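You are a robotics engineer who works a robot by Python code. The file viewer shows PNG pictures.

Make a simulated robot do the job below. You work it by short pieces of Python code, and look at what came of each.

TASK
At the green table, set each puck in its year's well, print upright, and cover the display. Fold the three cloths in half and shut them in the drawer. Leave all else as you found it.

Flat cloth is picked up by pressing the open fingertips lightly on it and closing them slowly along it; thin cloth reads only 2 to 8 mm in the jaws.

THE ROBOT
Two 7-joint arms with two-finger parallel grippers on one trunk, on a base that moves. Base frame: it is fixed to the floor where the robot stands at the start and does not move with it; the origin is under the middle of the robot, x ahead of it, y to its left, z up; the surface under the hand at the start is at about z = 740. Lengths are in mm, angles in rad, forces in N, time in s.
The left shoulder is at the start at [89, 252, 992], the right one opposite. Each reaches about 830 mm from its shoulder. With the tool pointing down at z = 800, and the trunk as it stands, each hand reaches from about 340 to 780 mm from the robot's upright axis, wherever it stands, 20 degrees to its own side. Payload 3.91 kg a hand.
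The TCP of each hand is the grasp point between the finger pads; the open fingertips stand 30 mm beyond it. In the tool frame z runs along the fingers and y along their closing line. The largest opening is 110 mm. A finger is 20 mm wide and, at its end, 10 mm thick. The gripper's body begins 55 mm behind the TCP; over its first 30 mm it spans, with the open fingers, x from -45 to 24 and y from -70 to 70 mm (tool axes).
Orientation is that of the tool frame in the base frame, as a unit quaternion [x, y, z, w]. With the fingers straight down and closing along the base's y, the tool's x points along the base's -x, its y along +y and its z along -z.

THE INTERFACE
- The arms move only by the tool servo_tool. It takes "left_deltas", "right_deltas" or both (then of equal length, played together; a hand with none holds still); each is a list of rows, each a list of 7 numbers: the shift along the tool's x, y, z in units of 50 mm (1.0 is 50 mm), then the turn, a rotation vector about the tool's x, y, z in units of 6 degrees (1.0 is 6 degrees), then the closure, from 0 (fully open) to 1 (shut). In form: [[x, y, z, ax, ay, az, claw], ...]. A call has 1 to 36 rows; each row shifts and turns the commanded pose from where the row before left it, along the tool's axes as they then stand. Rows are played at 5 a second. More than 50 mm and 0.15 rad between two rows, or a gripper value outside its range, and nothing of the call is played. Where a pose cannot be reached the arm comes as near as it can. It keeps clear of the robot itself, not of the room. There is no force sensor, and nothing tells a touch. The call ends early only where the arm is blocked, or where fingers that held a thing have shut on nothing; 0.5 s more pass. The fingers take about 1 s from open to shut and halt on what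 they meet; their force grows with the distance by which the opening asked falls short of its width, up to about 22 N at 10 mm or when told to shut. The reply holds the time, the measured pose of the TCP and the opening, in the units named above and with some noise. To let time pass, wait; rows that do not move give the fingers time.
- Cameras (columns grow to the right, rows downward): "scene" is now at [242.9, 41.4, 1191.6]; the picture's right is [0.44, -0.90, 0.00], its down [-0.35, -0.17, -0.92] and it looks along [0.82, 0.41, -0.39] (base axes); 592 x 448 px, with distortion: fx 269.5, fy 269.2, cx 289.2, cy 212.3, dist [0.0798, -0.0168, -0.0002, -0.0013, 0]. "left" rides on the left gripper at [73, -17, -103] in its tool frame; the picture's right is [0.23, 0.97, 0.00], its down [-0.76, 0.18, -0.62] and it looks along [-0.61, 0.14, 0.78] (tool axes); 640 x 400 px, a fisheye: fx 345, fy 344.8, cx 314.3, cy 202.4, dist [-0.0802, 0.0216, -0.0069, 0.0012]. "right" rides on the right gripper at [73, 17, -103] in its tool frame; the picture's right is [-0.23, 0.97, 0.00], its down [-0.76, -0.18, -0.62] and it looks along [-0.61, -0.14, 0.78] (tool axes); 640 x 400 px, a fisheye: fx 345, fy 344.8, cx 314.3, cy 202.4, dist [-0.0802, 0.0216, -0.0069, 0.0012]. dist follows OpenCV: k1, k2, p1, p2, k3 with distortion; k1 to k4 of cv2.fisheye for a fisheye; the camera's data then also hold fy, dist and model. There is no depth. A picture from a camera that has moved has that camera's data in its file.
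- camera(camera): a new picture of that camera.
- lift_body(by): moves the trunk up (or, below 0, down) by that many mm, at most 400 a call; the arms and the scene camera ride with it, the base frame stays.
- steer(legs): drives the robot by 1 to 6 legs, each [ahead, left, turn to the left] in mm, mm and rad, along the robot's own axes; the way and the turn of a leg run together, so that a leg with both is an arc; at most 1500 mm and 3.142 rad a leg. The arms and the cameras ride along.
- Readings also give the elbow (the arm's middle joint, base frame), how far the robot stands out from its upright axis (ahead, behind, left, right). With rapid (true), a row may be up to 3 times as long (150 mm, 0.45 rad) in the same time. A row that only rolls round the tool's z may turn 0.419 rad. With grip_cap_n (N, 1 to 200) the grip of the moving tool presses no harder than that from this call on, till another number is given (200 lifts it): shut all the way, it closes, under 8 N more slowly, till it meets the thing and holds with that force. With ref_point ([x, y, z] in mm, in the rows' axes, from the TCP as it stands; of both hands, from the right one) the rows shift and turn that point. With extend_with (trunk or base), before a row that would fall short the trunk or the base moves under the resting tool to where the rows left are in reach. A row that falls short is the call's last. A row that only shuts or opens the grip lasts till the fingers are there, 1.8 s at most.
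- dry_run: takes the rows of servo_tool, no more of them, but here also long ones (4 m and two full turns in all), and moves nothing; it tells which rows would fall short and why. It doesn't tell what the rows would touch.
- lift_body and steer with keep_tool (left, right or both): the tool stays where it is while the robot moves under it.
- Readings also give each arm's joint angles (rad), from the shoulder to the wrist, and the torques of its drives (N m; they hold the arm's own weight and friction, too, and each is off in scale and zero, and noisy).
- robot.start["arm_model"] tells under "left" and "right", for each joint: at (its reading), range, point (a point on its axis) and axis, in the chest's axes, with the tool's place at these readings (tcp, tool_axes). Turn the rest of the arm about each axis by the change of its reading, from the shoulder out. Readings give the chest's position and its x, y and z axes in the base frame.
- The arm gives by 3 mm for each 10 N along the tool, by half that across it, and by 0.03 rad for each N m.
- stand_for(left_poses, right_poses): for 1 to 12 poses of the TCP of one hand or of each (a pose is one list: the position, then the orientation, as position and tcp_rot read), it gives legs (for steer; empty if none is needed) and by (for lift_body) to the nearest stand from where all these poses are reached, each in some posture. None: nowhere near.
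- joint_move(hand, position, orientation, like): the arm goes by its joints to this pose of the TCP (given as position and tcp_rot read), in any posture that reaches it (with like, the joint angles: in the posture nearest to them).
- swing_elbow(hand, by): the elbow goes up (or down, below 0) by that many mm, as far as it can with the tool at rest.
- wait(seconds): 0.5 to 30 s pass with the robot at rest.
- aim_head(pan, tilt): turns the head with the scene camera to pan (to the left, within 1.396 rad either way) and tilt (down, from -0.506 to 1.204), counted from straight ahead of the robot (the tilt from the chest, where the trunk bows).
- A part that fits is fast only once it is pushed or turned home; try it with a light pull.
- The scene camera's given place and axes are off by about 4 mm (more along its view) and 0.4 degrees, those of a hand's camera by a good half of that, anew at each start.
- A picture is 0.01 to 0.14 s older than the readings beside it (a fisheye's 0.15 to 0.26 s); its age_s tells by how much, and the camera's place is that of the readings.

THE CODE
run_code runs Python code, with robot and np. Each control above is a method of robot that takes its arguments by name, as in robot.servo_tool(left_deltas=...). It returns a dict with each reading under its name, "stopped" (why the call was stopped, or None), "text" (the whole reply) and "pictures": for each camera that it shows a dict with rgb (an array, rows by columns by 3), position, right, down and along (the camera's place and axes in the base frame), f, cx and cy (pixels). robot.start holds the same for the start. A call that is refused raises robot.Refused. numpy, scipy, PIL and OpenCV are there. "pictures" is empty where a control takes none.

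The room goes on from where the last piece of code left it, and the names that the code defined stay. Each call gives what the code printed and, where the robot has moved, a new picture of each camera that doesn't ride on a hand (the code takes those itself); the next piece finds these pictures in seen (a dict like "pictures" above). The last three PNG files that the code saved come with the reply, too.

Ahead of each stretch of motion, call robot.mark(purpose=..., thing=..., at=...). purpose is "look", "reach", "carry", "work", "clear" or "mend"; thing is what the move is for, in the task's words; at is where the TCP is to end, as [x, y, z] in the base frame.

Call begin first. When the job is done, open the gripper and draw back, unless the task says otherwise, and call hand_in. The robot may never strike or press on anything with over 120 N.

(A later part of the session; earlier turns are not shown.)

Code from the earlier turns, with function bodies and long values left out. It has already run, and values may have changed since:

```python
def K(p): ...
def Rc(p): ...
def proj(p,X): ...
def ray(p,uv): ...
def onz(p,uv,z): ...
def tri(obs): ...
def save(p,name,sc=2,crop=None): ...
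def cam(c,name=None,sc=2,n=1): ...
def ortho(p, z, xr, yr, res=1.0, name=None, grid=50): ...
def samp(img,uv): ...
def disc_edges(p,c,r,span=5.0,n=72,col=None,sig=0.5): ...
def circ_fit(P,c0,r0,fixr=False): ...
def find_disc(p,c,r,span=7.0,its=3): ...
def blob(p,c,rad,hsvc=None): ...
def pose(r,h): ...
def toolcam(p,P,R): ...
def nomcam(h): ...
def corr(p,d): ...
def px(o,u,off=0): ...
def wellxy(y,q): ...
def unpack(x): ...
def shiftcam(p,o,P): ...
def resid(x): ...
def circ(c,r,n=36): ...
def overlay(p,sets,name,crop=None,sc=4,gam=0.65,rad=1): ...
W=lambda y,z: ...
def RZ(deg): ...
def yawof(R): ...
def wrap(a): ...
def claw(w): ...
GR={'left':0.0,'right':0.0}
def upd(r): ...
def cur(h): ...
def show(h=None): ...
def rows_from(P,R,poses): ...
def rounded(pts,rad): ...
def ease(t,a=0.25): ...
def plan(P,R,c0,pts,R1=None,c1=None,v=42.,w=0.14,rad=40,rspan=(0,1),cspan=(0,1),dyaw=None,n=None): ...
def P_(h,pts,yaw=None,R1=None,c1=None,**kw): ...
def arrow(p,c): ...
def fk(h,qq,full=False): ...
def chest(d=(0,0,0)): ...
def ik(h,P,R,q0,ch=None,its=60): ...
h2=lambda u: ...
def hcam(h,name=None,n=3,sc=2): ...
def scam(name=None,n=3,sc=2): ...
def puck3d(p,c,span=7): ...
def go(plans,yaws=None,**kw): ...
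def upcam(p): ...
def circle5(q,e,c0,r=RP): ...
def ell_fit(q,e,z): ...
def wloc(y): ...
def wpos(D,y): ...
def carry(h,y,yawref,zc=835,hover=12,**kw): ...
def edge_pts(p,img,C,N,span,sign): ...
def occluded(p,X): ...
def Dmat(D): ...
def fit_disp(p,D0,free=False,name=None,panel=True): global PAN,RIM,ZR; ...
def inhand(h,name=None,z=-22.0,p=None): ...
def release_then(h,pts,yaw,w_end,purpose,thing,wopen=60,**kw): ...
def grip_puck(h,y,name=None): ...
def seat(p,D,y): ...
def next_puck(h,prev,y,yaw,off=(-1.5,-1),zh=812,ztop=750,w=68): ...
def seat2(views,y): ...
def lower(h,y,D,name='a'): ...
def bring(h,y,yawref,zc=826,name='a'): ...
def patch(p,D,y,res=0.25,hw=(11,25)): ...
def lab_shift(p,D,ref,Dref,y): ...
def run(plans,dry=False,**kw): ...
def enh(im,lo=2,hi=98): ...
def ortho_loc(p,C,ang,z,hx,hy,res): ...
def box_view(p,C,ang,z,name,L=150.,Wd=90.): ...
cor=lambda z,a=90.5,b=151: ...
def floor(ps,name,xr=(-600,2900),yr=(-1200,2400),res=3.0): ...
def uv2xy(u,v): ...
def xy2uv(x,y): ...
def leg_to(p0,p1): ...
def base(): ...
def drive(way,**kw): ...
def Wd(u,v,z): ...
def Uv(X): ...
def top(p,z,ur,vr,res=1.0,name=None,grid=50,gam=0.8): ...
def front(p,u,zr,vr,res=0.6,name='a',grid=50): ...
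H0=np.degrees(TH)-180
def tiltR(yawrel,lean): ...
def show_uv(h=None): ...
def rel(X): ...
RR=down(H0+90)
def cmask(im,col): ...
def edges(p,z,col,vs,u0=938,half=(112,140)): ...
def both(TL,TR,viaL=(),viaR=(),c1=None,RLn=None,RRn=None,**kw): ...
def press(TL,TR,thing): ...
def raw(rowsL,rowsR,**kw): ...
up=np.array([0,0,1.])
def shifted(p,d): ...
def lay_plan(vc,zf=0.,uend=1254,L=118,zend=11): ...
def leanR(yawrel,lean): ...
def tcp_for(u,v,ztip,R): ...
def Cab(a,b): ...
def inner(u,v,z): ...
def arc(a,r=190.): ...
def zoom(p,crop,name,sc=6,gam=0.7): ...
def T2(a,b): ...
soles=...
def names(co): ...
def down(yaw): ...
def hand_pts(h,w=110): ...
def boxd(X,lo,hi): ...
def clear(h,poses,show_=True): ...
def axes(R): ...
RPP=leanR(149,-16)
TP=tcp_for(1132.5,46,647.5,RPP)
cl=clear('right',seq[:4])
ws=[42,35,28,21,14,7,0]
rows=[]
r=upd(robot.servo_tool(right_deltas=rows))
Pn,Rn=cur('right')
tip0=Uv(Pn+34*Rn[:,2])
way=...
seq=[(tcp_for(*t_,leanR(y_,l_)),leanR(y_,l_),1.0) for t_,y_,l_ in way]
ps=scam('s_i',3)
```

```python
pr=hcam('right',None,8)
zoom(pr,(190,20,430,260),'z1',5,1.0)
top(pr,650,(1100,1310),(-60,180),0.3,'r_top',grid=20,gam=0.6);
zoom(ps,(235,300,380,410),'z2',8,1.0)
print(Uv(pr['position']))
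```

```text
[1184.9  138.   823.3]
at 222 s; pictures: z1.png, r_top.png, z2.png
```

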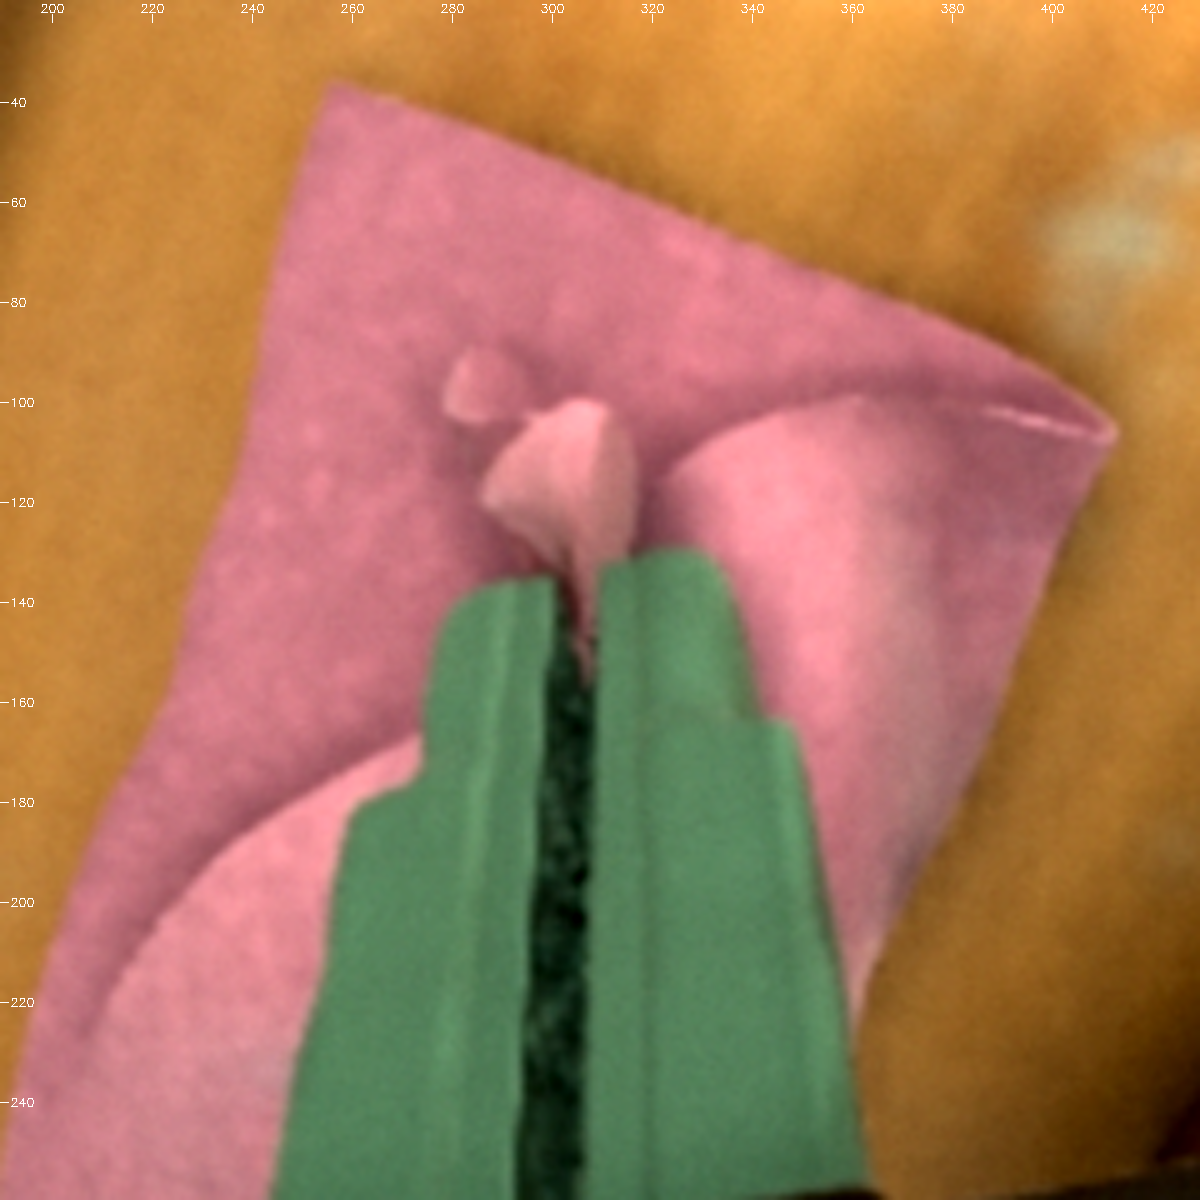

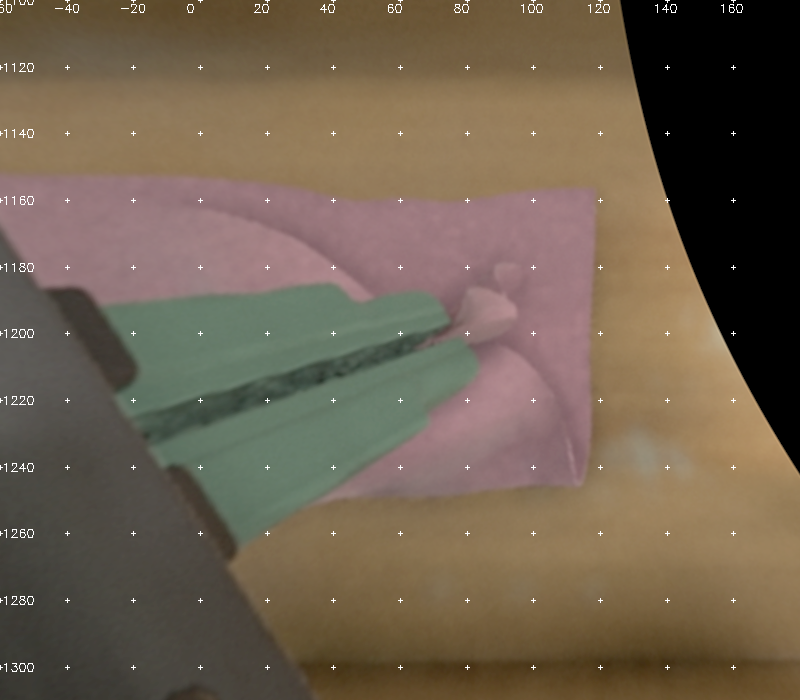

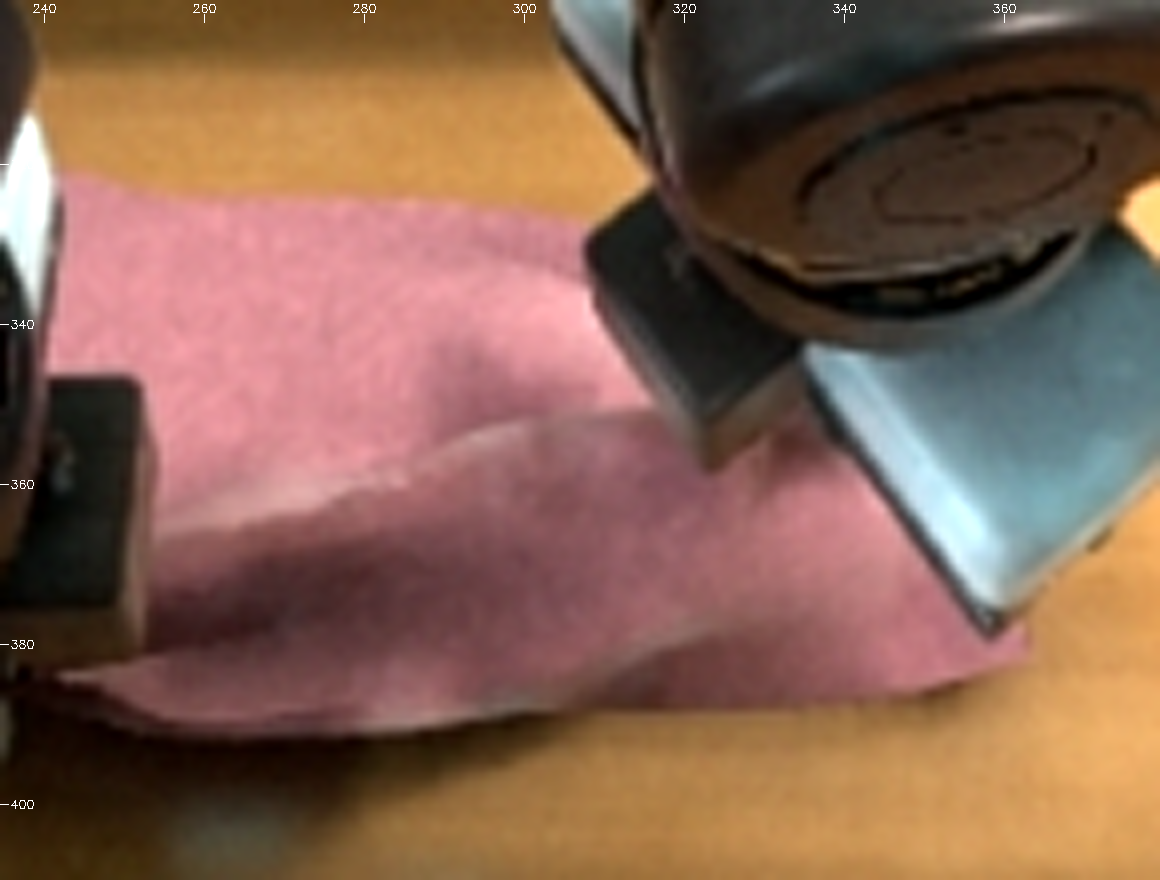

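```python
way=[((1204,84,683.5),122,-7),((1212,87,681),118,-5),((1221,90,676),114,-3),((1229,92,669),111,-1),((1233,92.5,664),110,0),((1234,92.5,662),110,0)]
seq=[(tcp_for(*t_,leanR(y_,l_)),leanR(y_,l_),1.0) for t_,y_,l_ in way]
clear('right',seq); axes(seq[-1][1])
robot.mark(purpose='mend',thing='pink cloth',at=seq[-1][0].round().tolist())
go({'right':seq},{'right':H0+110}); show_uv()
pr=hcam('right',None,6); ps=scam(None,3)
zoom(pr,(150,20,430,260),'z1',4,1.0)
top(pr,650,(1100,1310),(-60,180),0.3,'r_top',grid=20,gam=0.6);
zoom(ps,(235,300,380,410),'z2',8,1.0)
```

```text
right clear {('body', 'table'): (58.7, 0), ('body', 'front'): (36.0, 5), ('fing', 'front'): (45.8, 5)}
x [-0.34, 0.94, 0.0] y [0.94, 0.34, 0.0] z [0.0, 0.0, -1.0]
right rows 6 at [1220.7  203.2  695.8] err [ 0.   0.2 -0.2] rot err deg [0.  0.  0.3] w 2.3 q [1.932, 0.559, -1.662, 2.234, 1.244, -1.529, -0.225]
left uvz [1254.1  -90.9  689.9] z-axis [0.0, 0.003, -1.0] yawrel -90.1 w 2.3 q [2.007, 0.518, -1.777, 2.271, 1.243, -1.452, 0.211] tq [13.62, -0.6, 7.21, 2.83, 0.0, -0.27, -0.04]
right uvz [1234.    92.7  695.8] z-axis [0.0, 0.0, -1.0] yawrel 110.3 w 2.3 q [1.932, 0.559, -1.662, 2.234, 1.244, -1.529, -0.225] tq [14.85, 0.01, 6.68, 2.69, -0.17, -0.28, -0.01]
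at 224 s; pictures: scene, z1.png, r_top.png, z2.png
```

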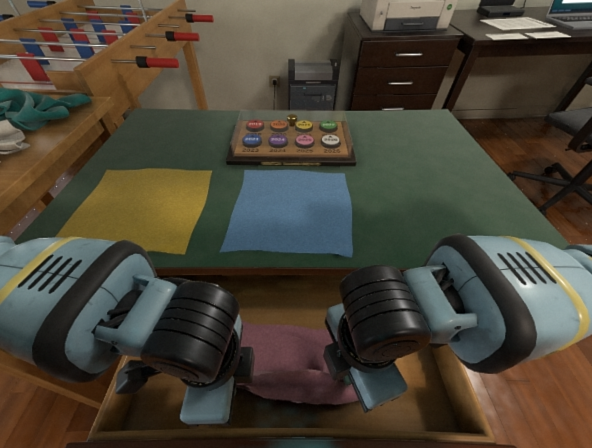

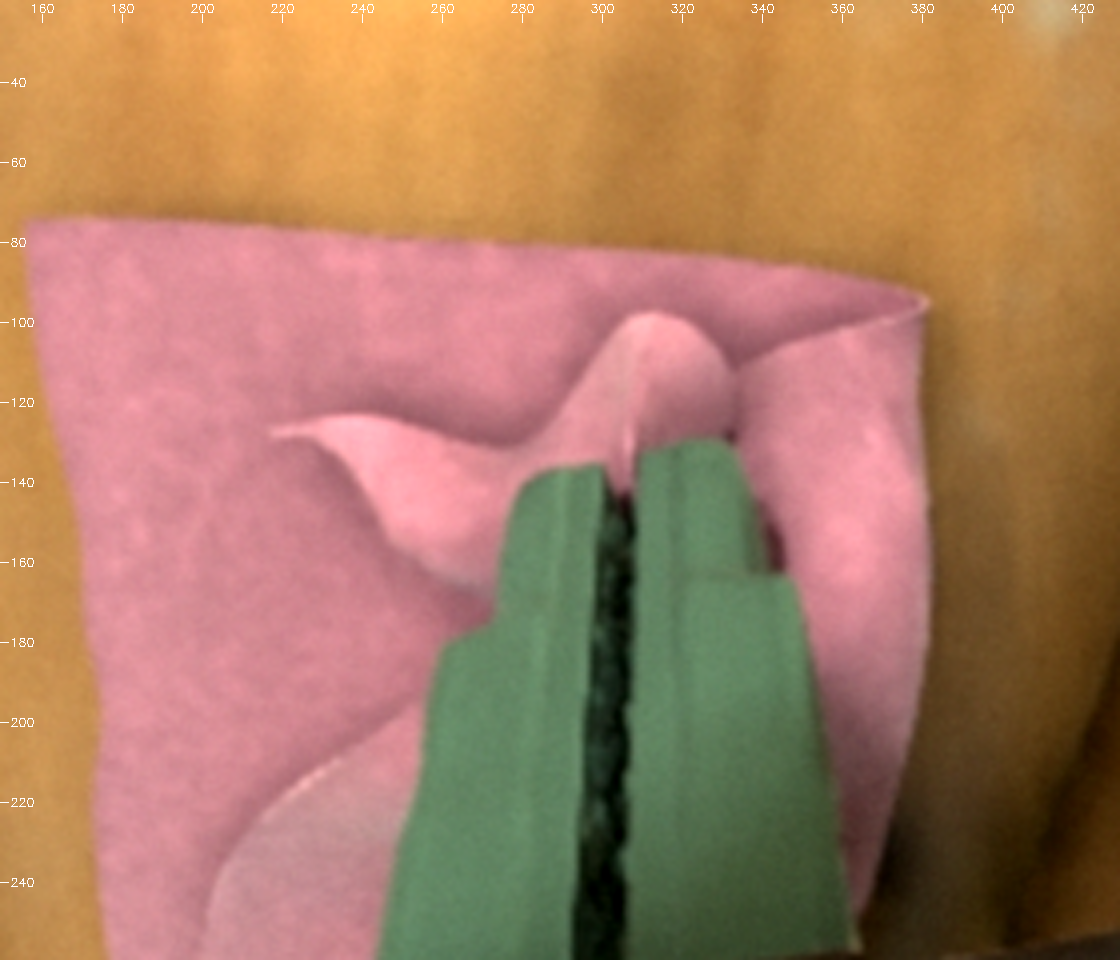

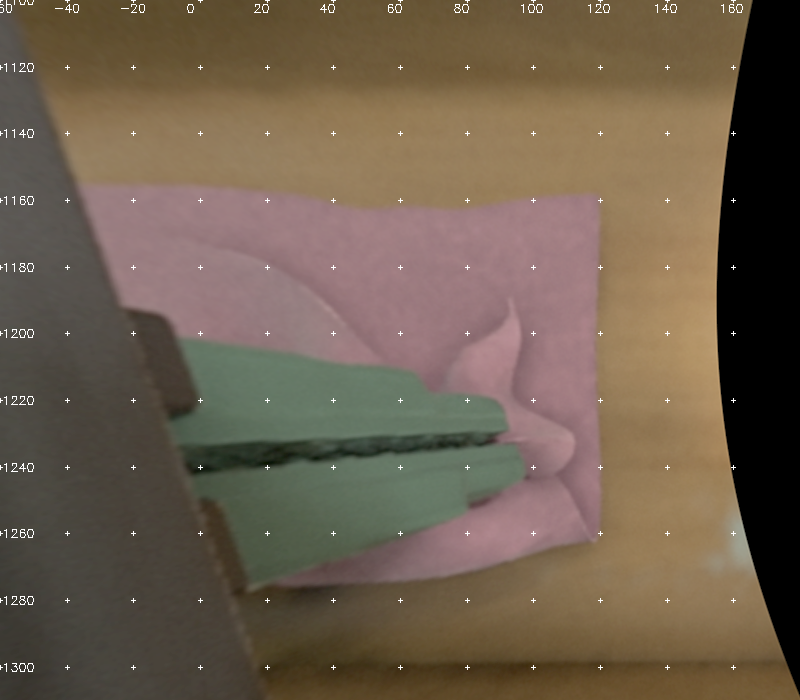

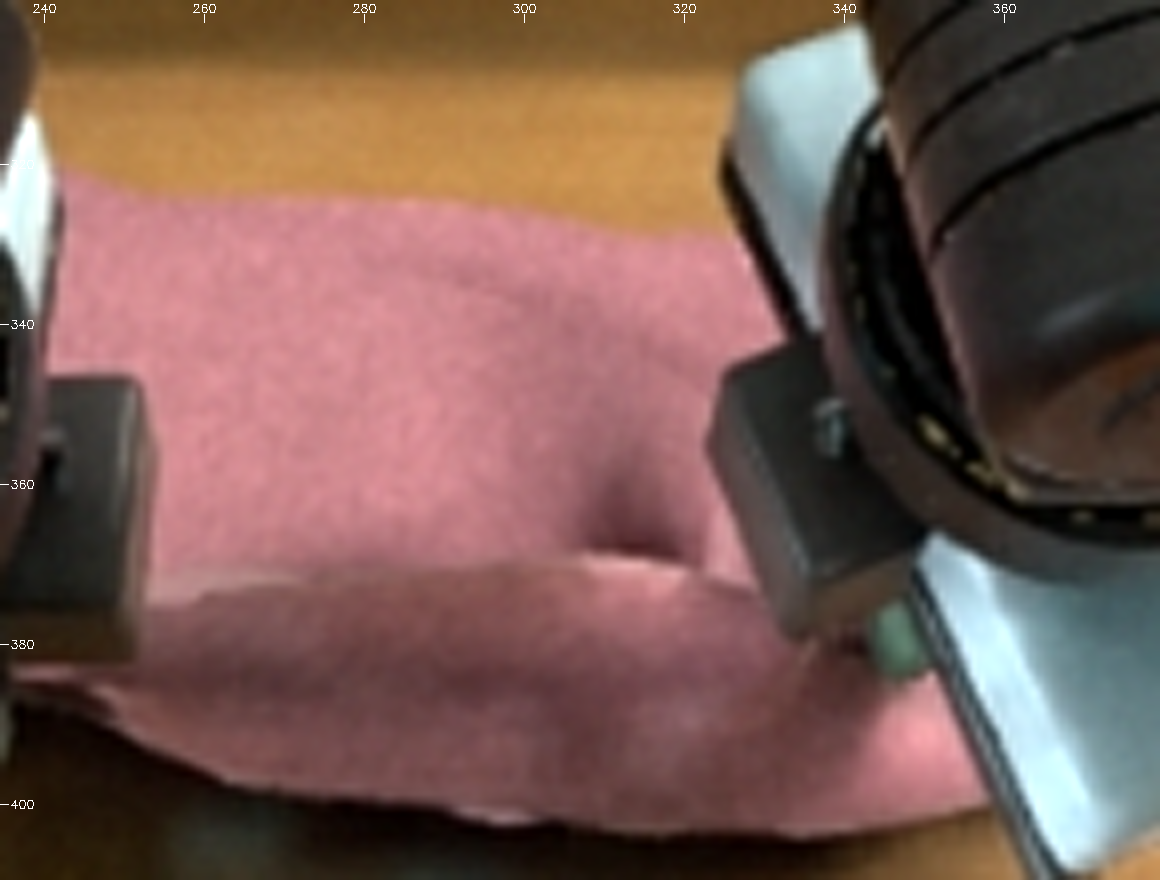

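```python
Pn,Rn=cur('right')
seq=[(Pn+Wd(-2,0,1),Rn,claw(14)),(Pn+Wd(-5,0,2),Rn,claw(28)),(Pn+Wd(-8,0,6),Rn,claw(38)),(Pn+Wd(-10,2,16),Rn,claw(38)),(Pn+Wd(-14,5,32),Rn,claw(38)),(Pn+Wd(-18,8,44),Rn,claw(38)),(Pn+Wd(-20,10,48),Rn,claw(38))]
clear('right',seq)
robot.mark(purpose='mend',thing='pink cloth',at=seq[-1][0].round().tolist())
go({'right':seq},{'right':H0+110}); show_uv()
pr=hcam('right',None,6); ps=scam(None,3)
zoom(pr,(150,20,450,280),'z1',4,1.0)
top(pr,650,(1100,1310),(-60,180),0.3,'r_top',grid=20,gam=0.6);
zoom(ps,(235,300,380,410),'z2',8,1.0)
```

```text
right clear {('body', 'front'): (36.8, 0), ('fing', 'front'): (35.9, 2)}
right rows 7 at [1200.2  211.6  743.8] err [0.3 0.2 0. ] rot err deg [-0.2 -0.   0. ] w 37.4 q [2.014, 0.599, -1.569, 2.232, 1.382, -1.581, -0.284]
left uvz [1254.1  -90.9  689.9] z-axis [0.0, 0.003, -1.0] yawrel -90.1 w 2.3 q [2.007, 0.518, -1.777, 2.271, 1.243, -1.452, 0.211] tq [12.98, -0.84, 7.49, 2.18, 0.06, -0.23, 0.02]
right uvz [1214.4  102.9  743.8] z-axis [0.0, -0.003, -1.0] yawrel 110.3 w 37.4 q [2.014, 0.599, -1.569, 2.232, 1.382, -1.581, -0.284] tq [15.85, 0.54, 7.24, 1.73, -0.08, -0.28, -0.01]
at 226 s; pictures: scene, z1.png, r_top.png, z2.png
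```

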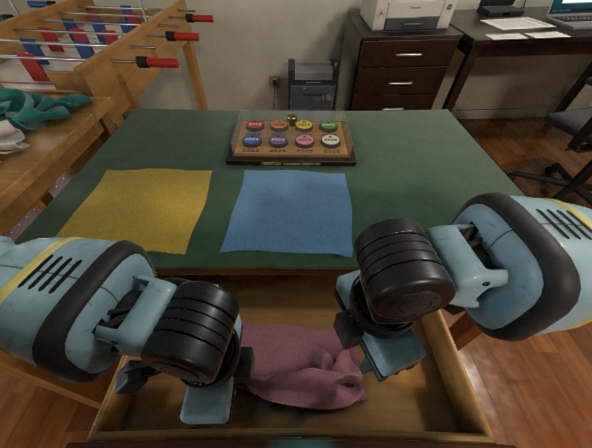

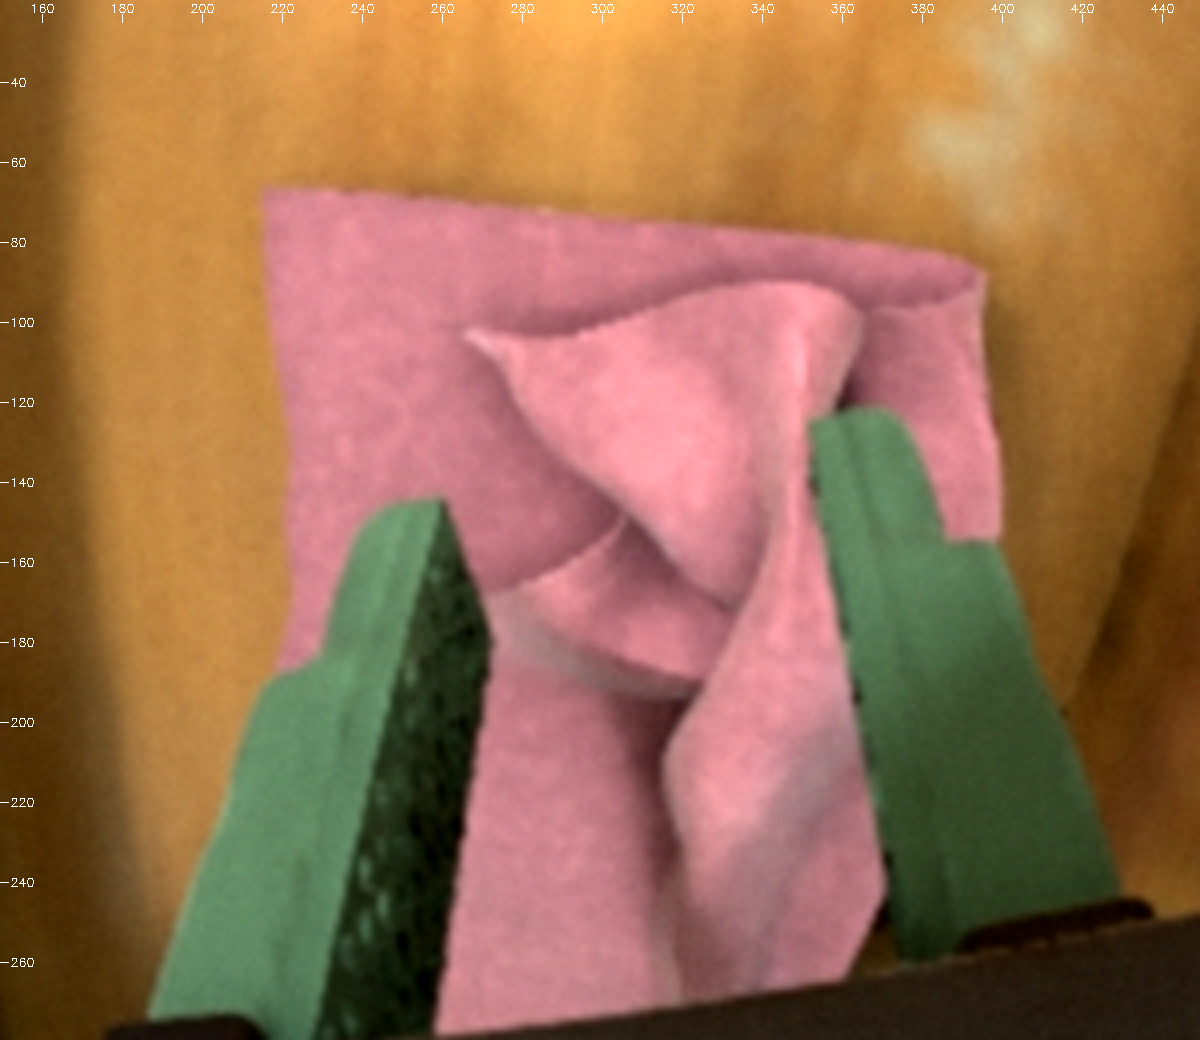

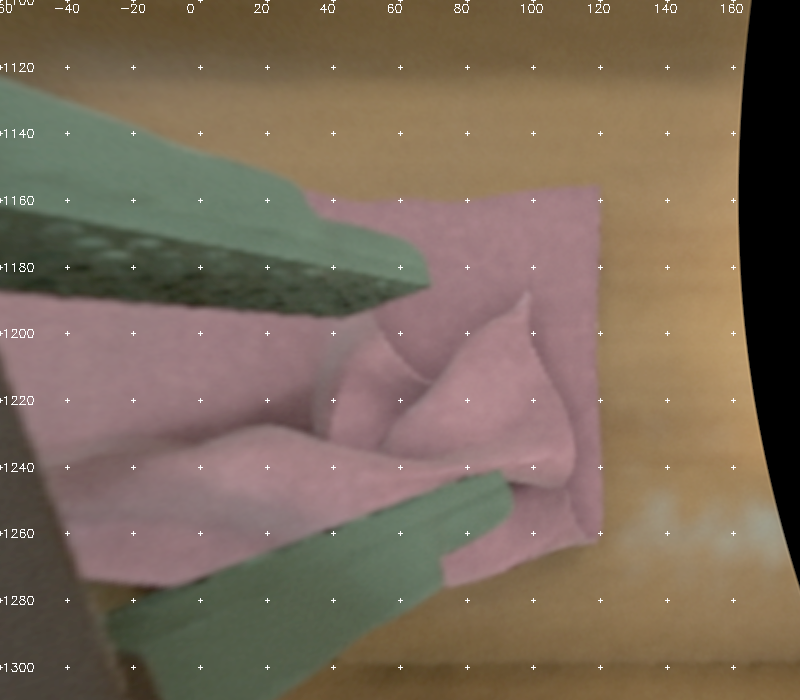

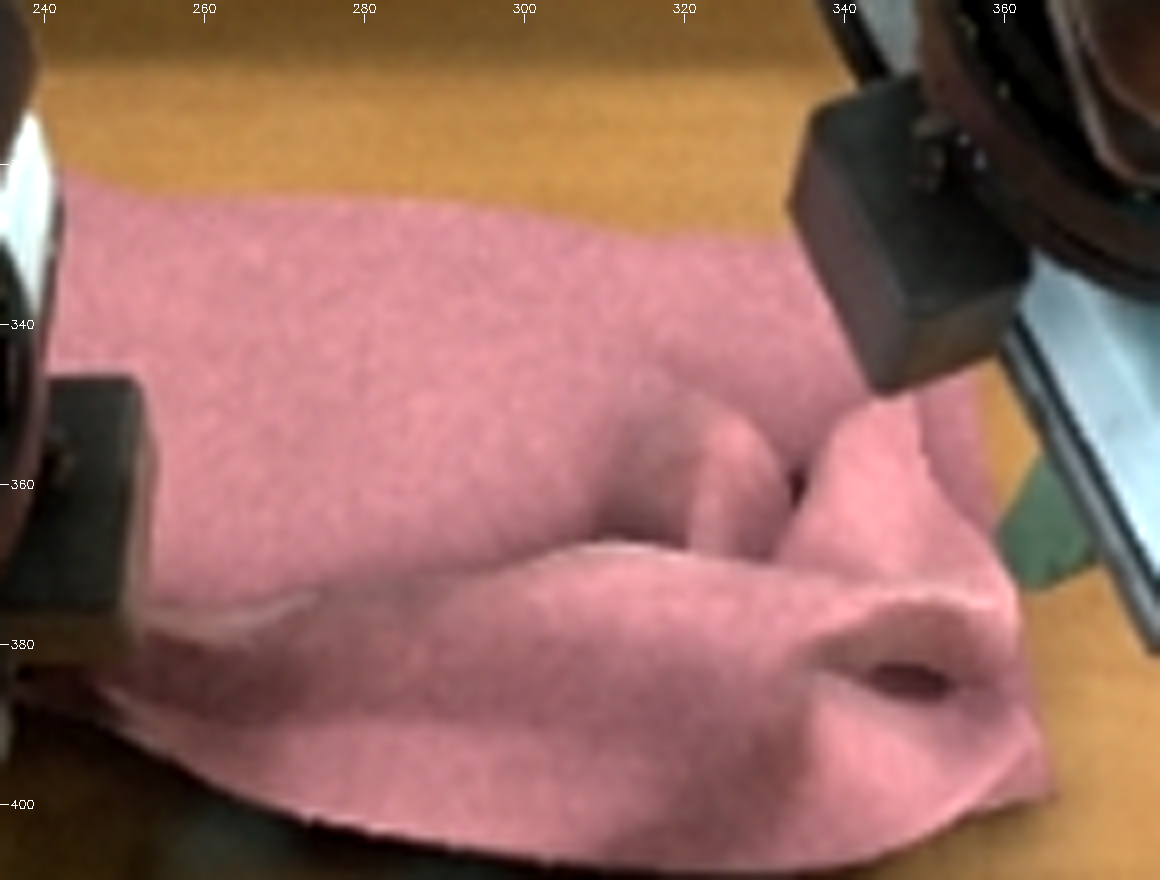

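```python
RQ=down(H0+66); axes(RQ)
dq=np.array([0.914,-0.407]); cq=np.array([1206,95])+29*dq
TQ=Wd(cq[0],cq[1],682.5)
pl={'right':P_('right',[TQ+48*up,TQ+26*up],R1=RQ,v=20,rad=14)}
pl['right']=[(p_,R_,claw(48)) for p_,R_,c_ in pl['right']]
clear('right',pl['right']+[(TQ,RQ,claw(48))])
robot.mark(purpose='mend',thing='pink cloth',at=TQ.round().tolist())
go(pl,{'right':H0+66}); show_uv('right')
pr2=hcam('right',None,6)
overlay(pr2,[soles(RQ,Wd(cq[0],cq[1],650),48),soles(RQ,Wd(cq[0],cq[1],660),48)],'z1',crop=(150,20,450,280),sc=4,rad=2,gam=0.8)
top(pr2,650,(1100,1310),(-60,180),0.3,'r_top',grid=20,gam=0.6);
```

```text
x [0.41, 0.91, 0.0] y [0.91, -0.41, 0.0] z [0.0, 0.0, -1.0]
right clear {('fing', 'front'): (23.5, 8), ('body', 'front'): (22.5, 8), ('body', 'table'): (58.3, 8), ('cam', 'front'): (56.5, 8)}
right rows 8 at [1219.7  193.4  708.5] err [-0.3 -0.2  0. ] rot err deg [ 0.1 -0.2 -0.4] w 47.6 q [1.897, 0.527, -1.583, 2.222, 1.262, -1.602, 0.553]
right uvz [1232.1   83.   708.5] z-axis [0.003, 0.002, -1.0] yawrel 65.6 w 47.6 q [1.897, 0.527, -1.583, 2.222, 1.262, -1.602, 0.553] tq [14.52, 0.42, 7.11, 2.44, -0.06, -0.27, 0.01]
at 228 s; pictures: scene, z1.png, r_top.png
```

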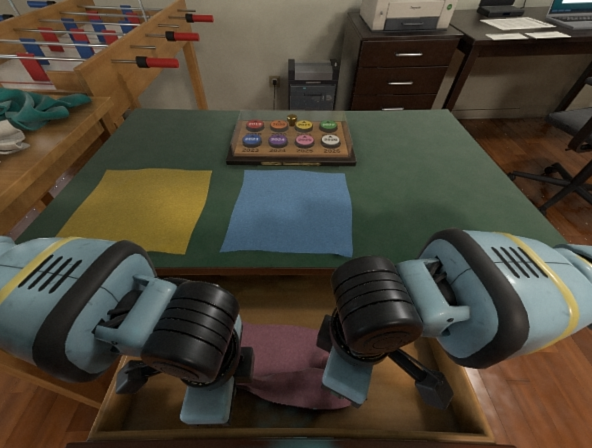

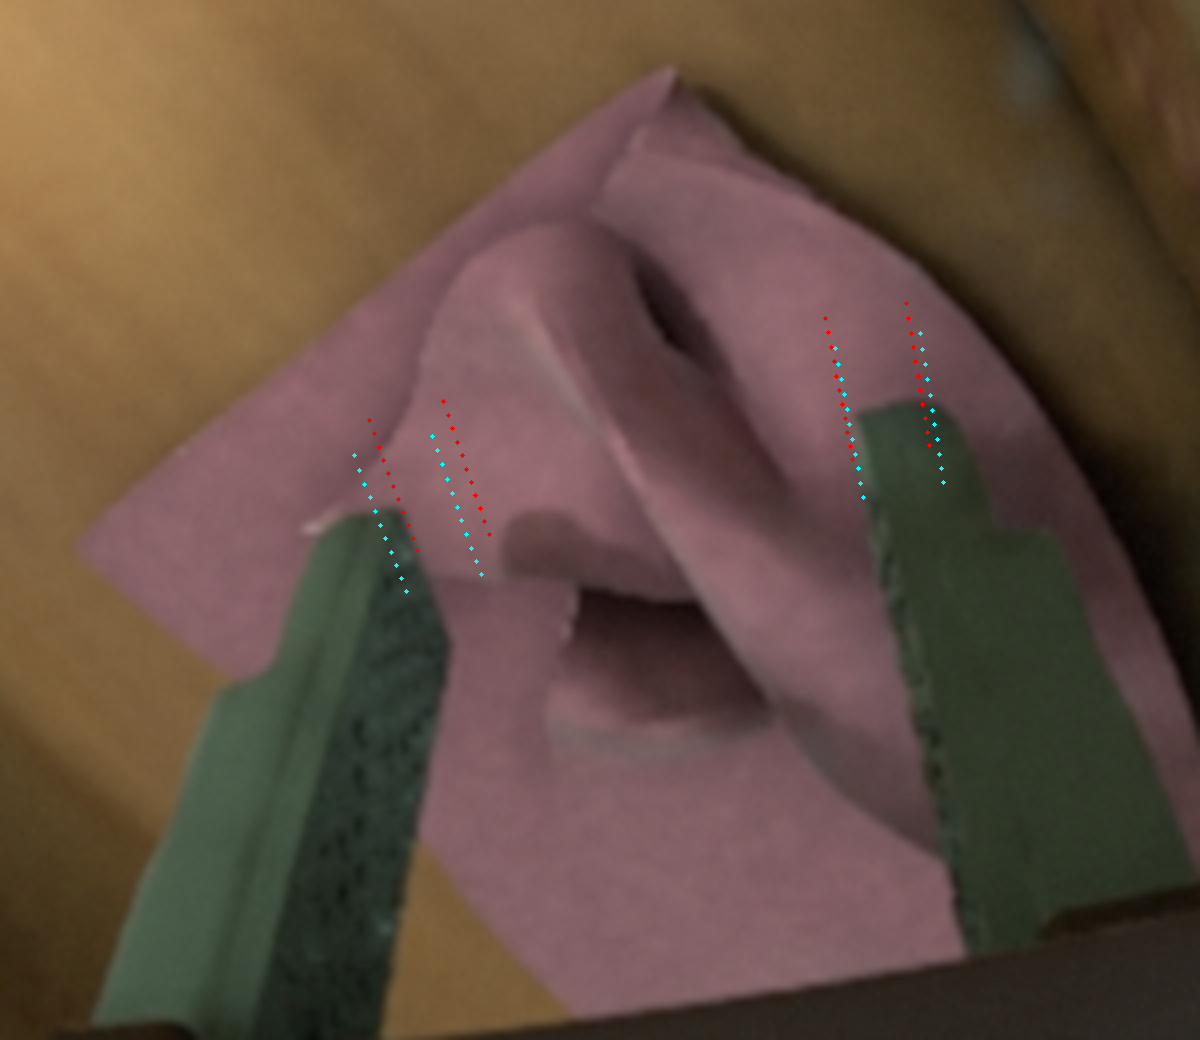

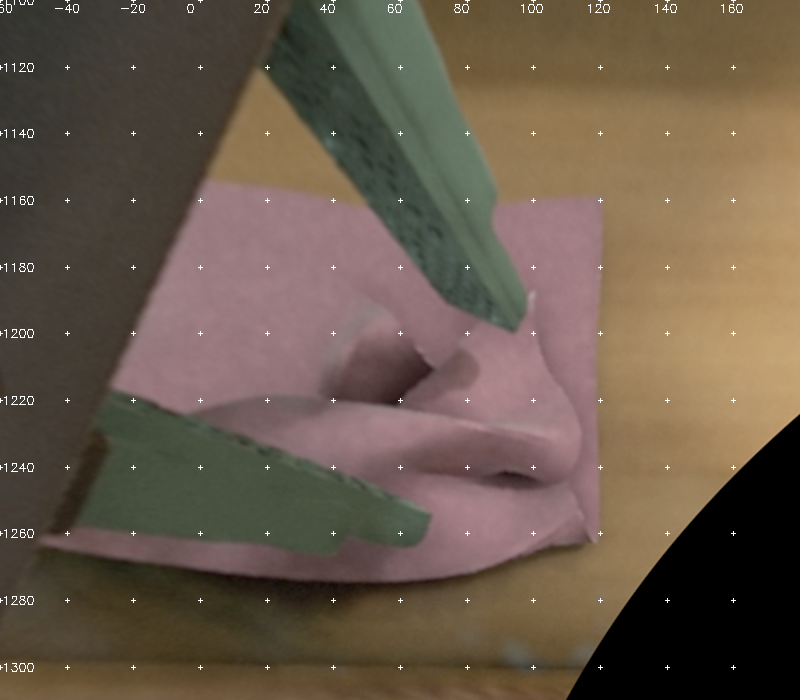

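```python
TQ=Wd(cq[0],cq[1]-2,682.5)
seq=[(TQ+dz_*up,RQ,claw(48)) for dz_ in (19,11,5,1,-1.5,-2,-2)]
robot.mark(purpose='mend',thing='pink cloth',at=TQ.round().tolist())
go({'right':seq},{'right':H0+66}); show_uv('right')
pr=hcam('right',None,4); zoom(pr,(130,20,450,280),'z1',3,1.0)
zc=Uv(cur('right')[0])[2]
if zc-680.5>0.8:
    rows=[[0,-2.5/50,0,0,0,0,claw(48+5*k_)] for k_ in range(1,5)]+[[0,0,0,0,0,0,claw(68)]]
    r=upd(robot.servo_tool(right_deltas=rows)); GR['right']=rows[-1][6]; print(r['stopped']); show_uv('right')
    pr=hcam('right',None,4); zoom(pr,(130,20,450,280),'z2',3,1.0)
    top(pr,650,(1100,1310),(-60,180),0.3,'r_top',grid=20,gam=0.6);
```

```text
right rows 7 at [1219.6  192.1  680.3] err [-0.6  0.5 -0.2] rot err deg [0.2 0.3 0.1] w 47.6 q [1.862, 0.522, -1.642, 2.19, 1.185, -1.553, 0.536]
right uvz [1231.9   81.7  680.3] z-axis [-0.005, 0.004, -1.0] yawrel 66.1 w 47.6 q [1.862, 0.522, -1.642, 2.19, 1.185, -1.553, 0.536] tq [14.81, -0.29, 6.76, 2.82, -0.15, -0.2, -0.02]
at 229 s; pictures: scene, z1.png
```

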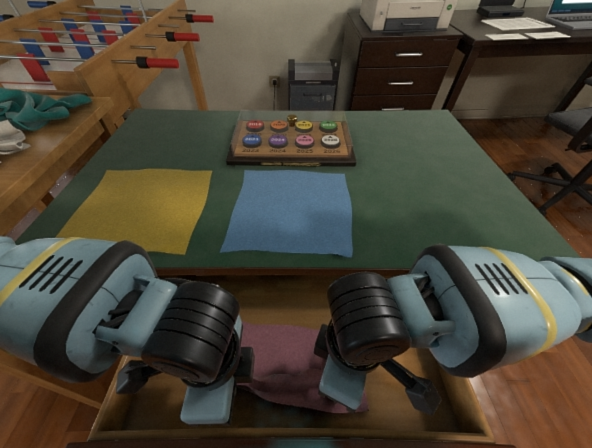

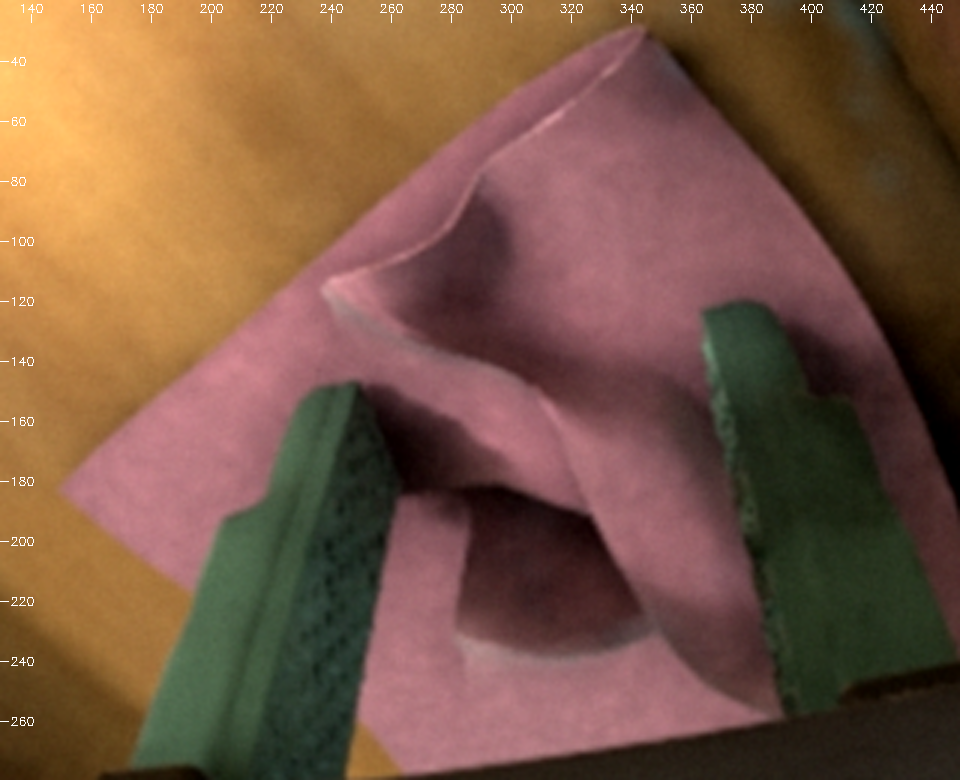

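```python
r=upd(robot.servo_tool(right_deltas=[[0,0,2/50,0,0,0,claw(48)],[0,0,1.3/50,0,0,0,claw(48)]])); show_uv('right')
zc=Uv(cur('right')[0])[2]
if zc-677.0>0.8:
    rows=[[0,-2.5/50,0,0,0,0,claw(48+5*k_)] for k_ in range(1,5)]+[[0,0,0,0,0,0,claw(68)]]
    r=upd(robot.servo_tool(right_deltas=rows)); GR['right']=rows[-1][6]; print(r['stopped']); show_uv('right')
pr=hcam('right',None,4); zoom(pr,(130,20,450,280),'z2',3,1.0)
top(pr,650,(1100,1310),(-60,180),0.3,'r_top',grid=20,gam=0.6);
```

```text
right uvz [1232.1   81.6  678.9] z-axis [-0.009, 0.004, -1.0] yawrel 66.1 w 47.6 q [1.859, 0.52, -1.644, 2.187, 1.18, -1.552, 0.536] tq [13.14, -0.16, 5.32, 2.03, -0.3, -0.01, -0.03]
None
right uvz [1223.9   84.8  678.7] z-axis [-0.009, 0.004, -1.0] yawrel 66.3 w 67.5 q [1.862, 0.532, -1.639, 2.171, 1.183, -1.546, 0.506] tq [14.13, 1.65, 5.58, 1.98, -0.3, -0.22, -0.06]
at 231 s; pictures: scene, z2.png, r_top.png
```

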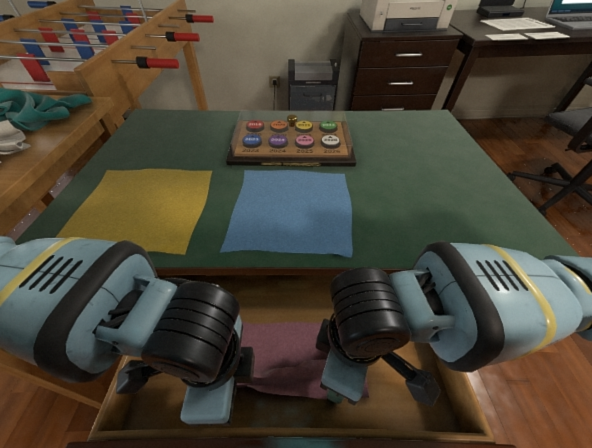

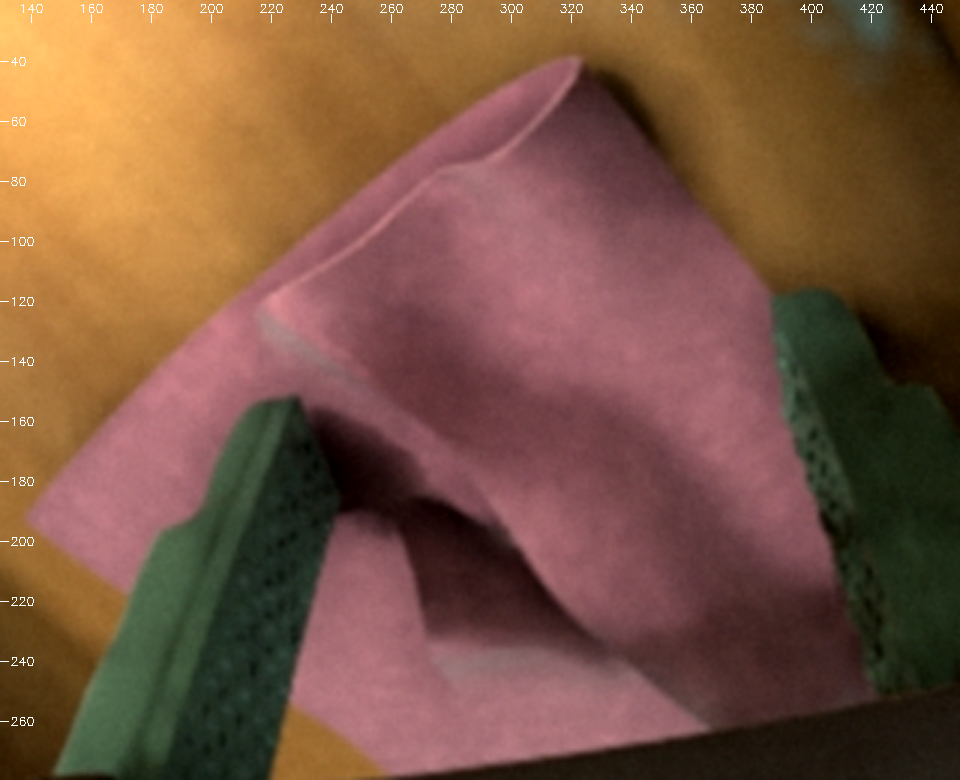

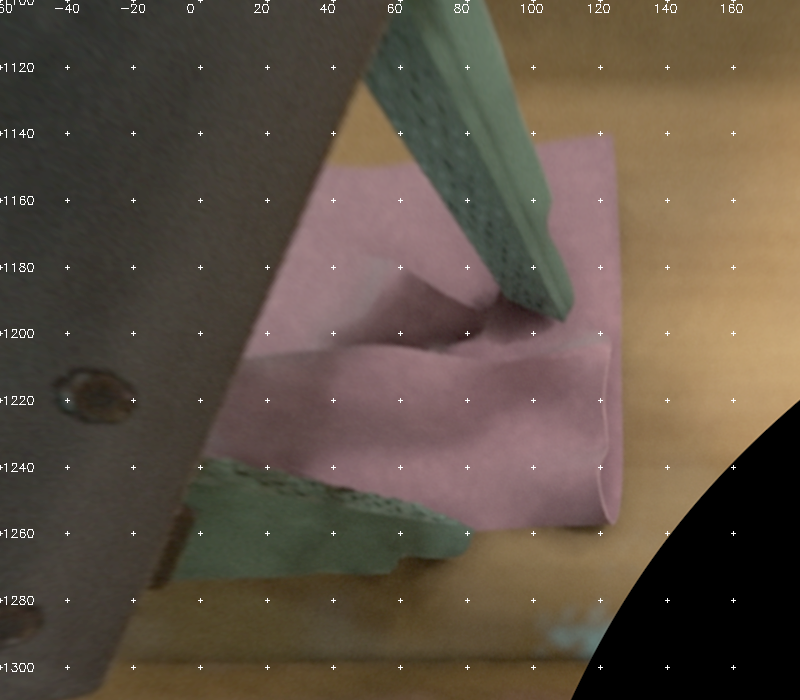

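```python
Pn,Rn=cur('right')
TQ=Wd(1251,92,679)
pl={'right':P_('right',[Pn+32*up,TQ+32*up,TQ+24*up],R1=RR,v=18,rad=12,rspan=(0.3,0.95))}
n_=len(pl['right']); pl['right']=[(p_,R_,claw(68) if p_[2]<Pn[2]+20 and i_<n_/2 else claw(38)) for i_,(p_,R_,c_) in enumerate(pl['right'])]
clear('right',pl['right']+[(TQ,RR,claw(38))]); print([round(110*(1-q_[2])) for q_ in pl['right']])
robot.mark(purpose='mend',thing='pink cloth',at=TQ.round().tolist())
go(pl,{'right':H0+90}); show_uv()
pr=hcam('right',None,6); ps=scam(None,3); pL=hcam('left','l_k',3)
overlay(pr,[soles(RR,Wd(1251,92,648),38),soles(RR,Wd(1251,92,660),38)],'z1',crop=(120,20,450,280),sc=3,rad=2,gam=0.8)
top(pr,648,(1100,1310),(-60,180),0.3,'r_top',grid=20,gam=0.6);
```

```text
right clear {('body', 'table'): (50.2, 0), ('body', 'front'): (19.0, 7), ('cam', 'front'): (54.3, 7), ('fing', 'front'): (10.0, 7)}
[68, 68, 38, 38, 38, 38, 38]
right rows 7 at [1236.8  205.   701.9] err [-0.9  0.9 -1.1] rot err deg [-0.1 -0.2  0.1] w 37.8 q [1.911, 0.56, -1.641, 2.285, 1.241, -1.562, 0.169]
left uvz [1254.1  -90.9  689.9] z-axis [0.0, 0.003, -1.0] yawrel -90.1 w 2.3 q [2.005, 0.518, -1.778, 2.269, 1.241, -1.45, 0.209] tq [13.87, -0.17, 7.74, 2.5, 0.13, -0.16, -0.08]
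right uvz [1250.2   93.   701.9] z-axis [0.004, -0.002, -1.0] yawrel 90.1 w 37.8 q [1.911, 0.56, -1.641, 2.285, 1.241, -1.562, 0.169] tq [14.4, -0.16, 6.5, 2.3, -0.16, -0.28, 0.02]
at 233 s; pictures: scene, l_k.png, z1.png, r_top.png
```

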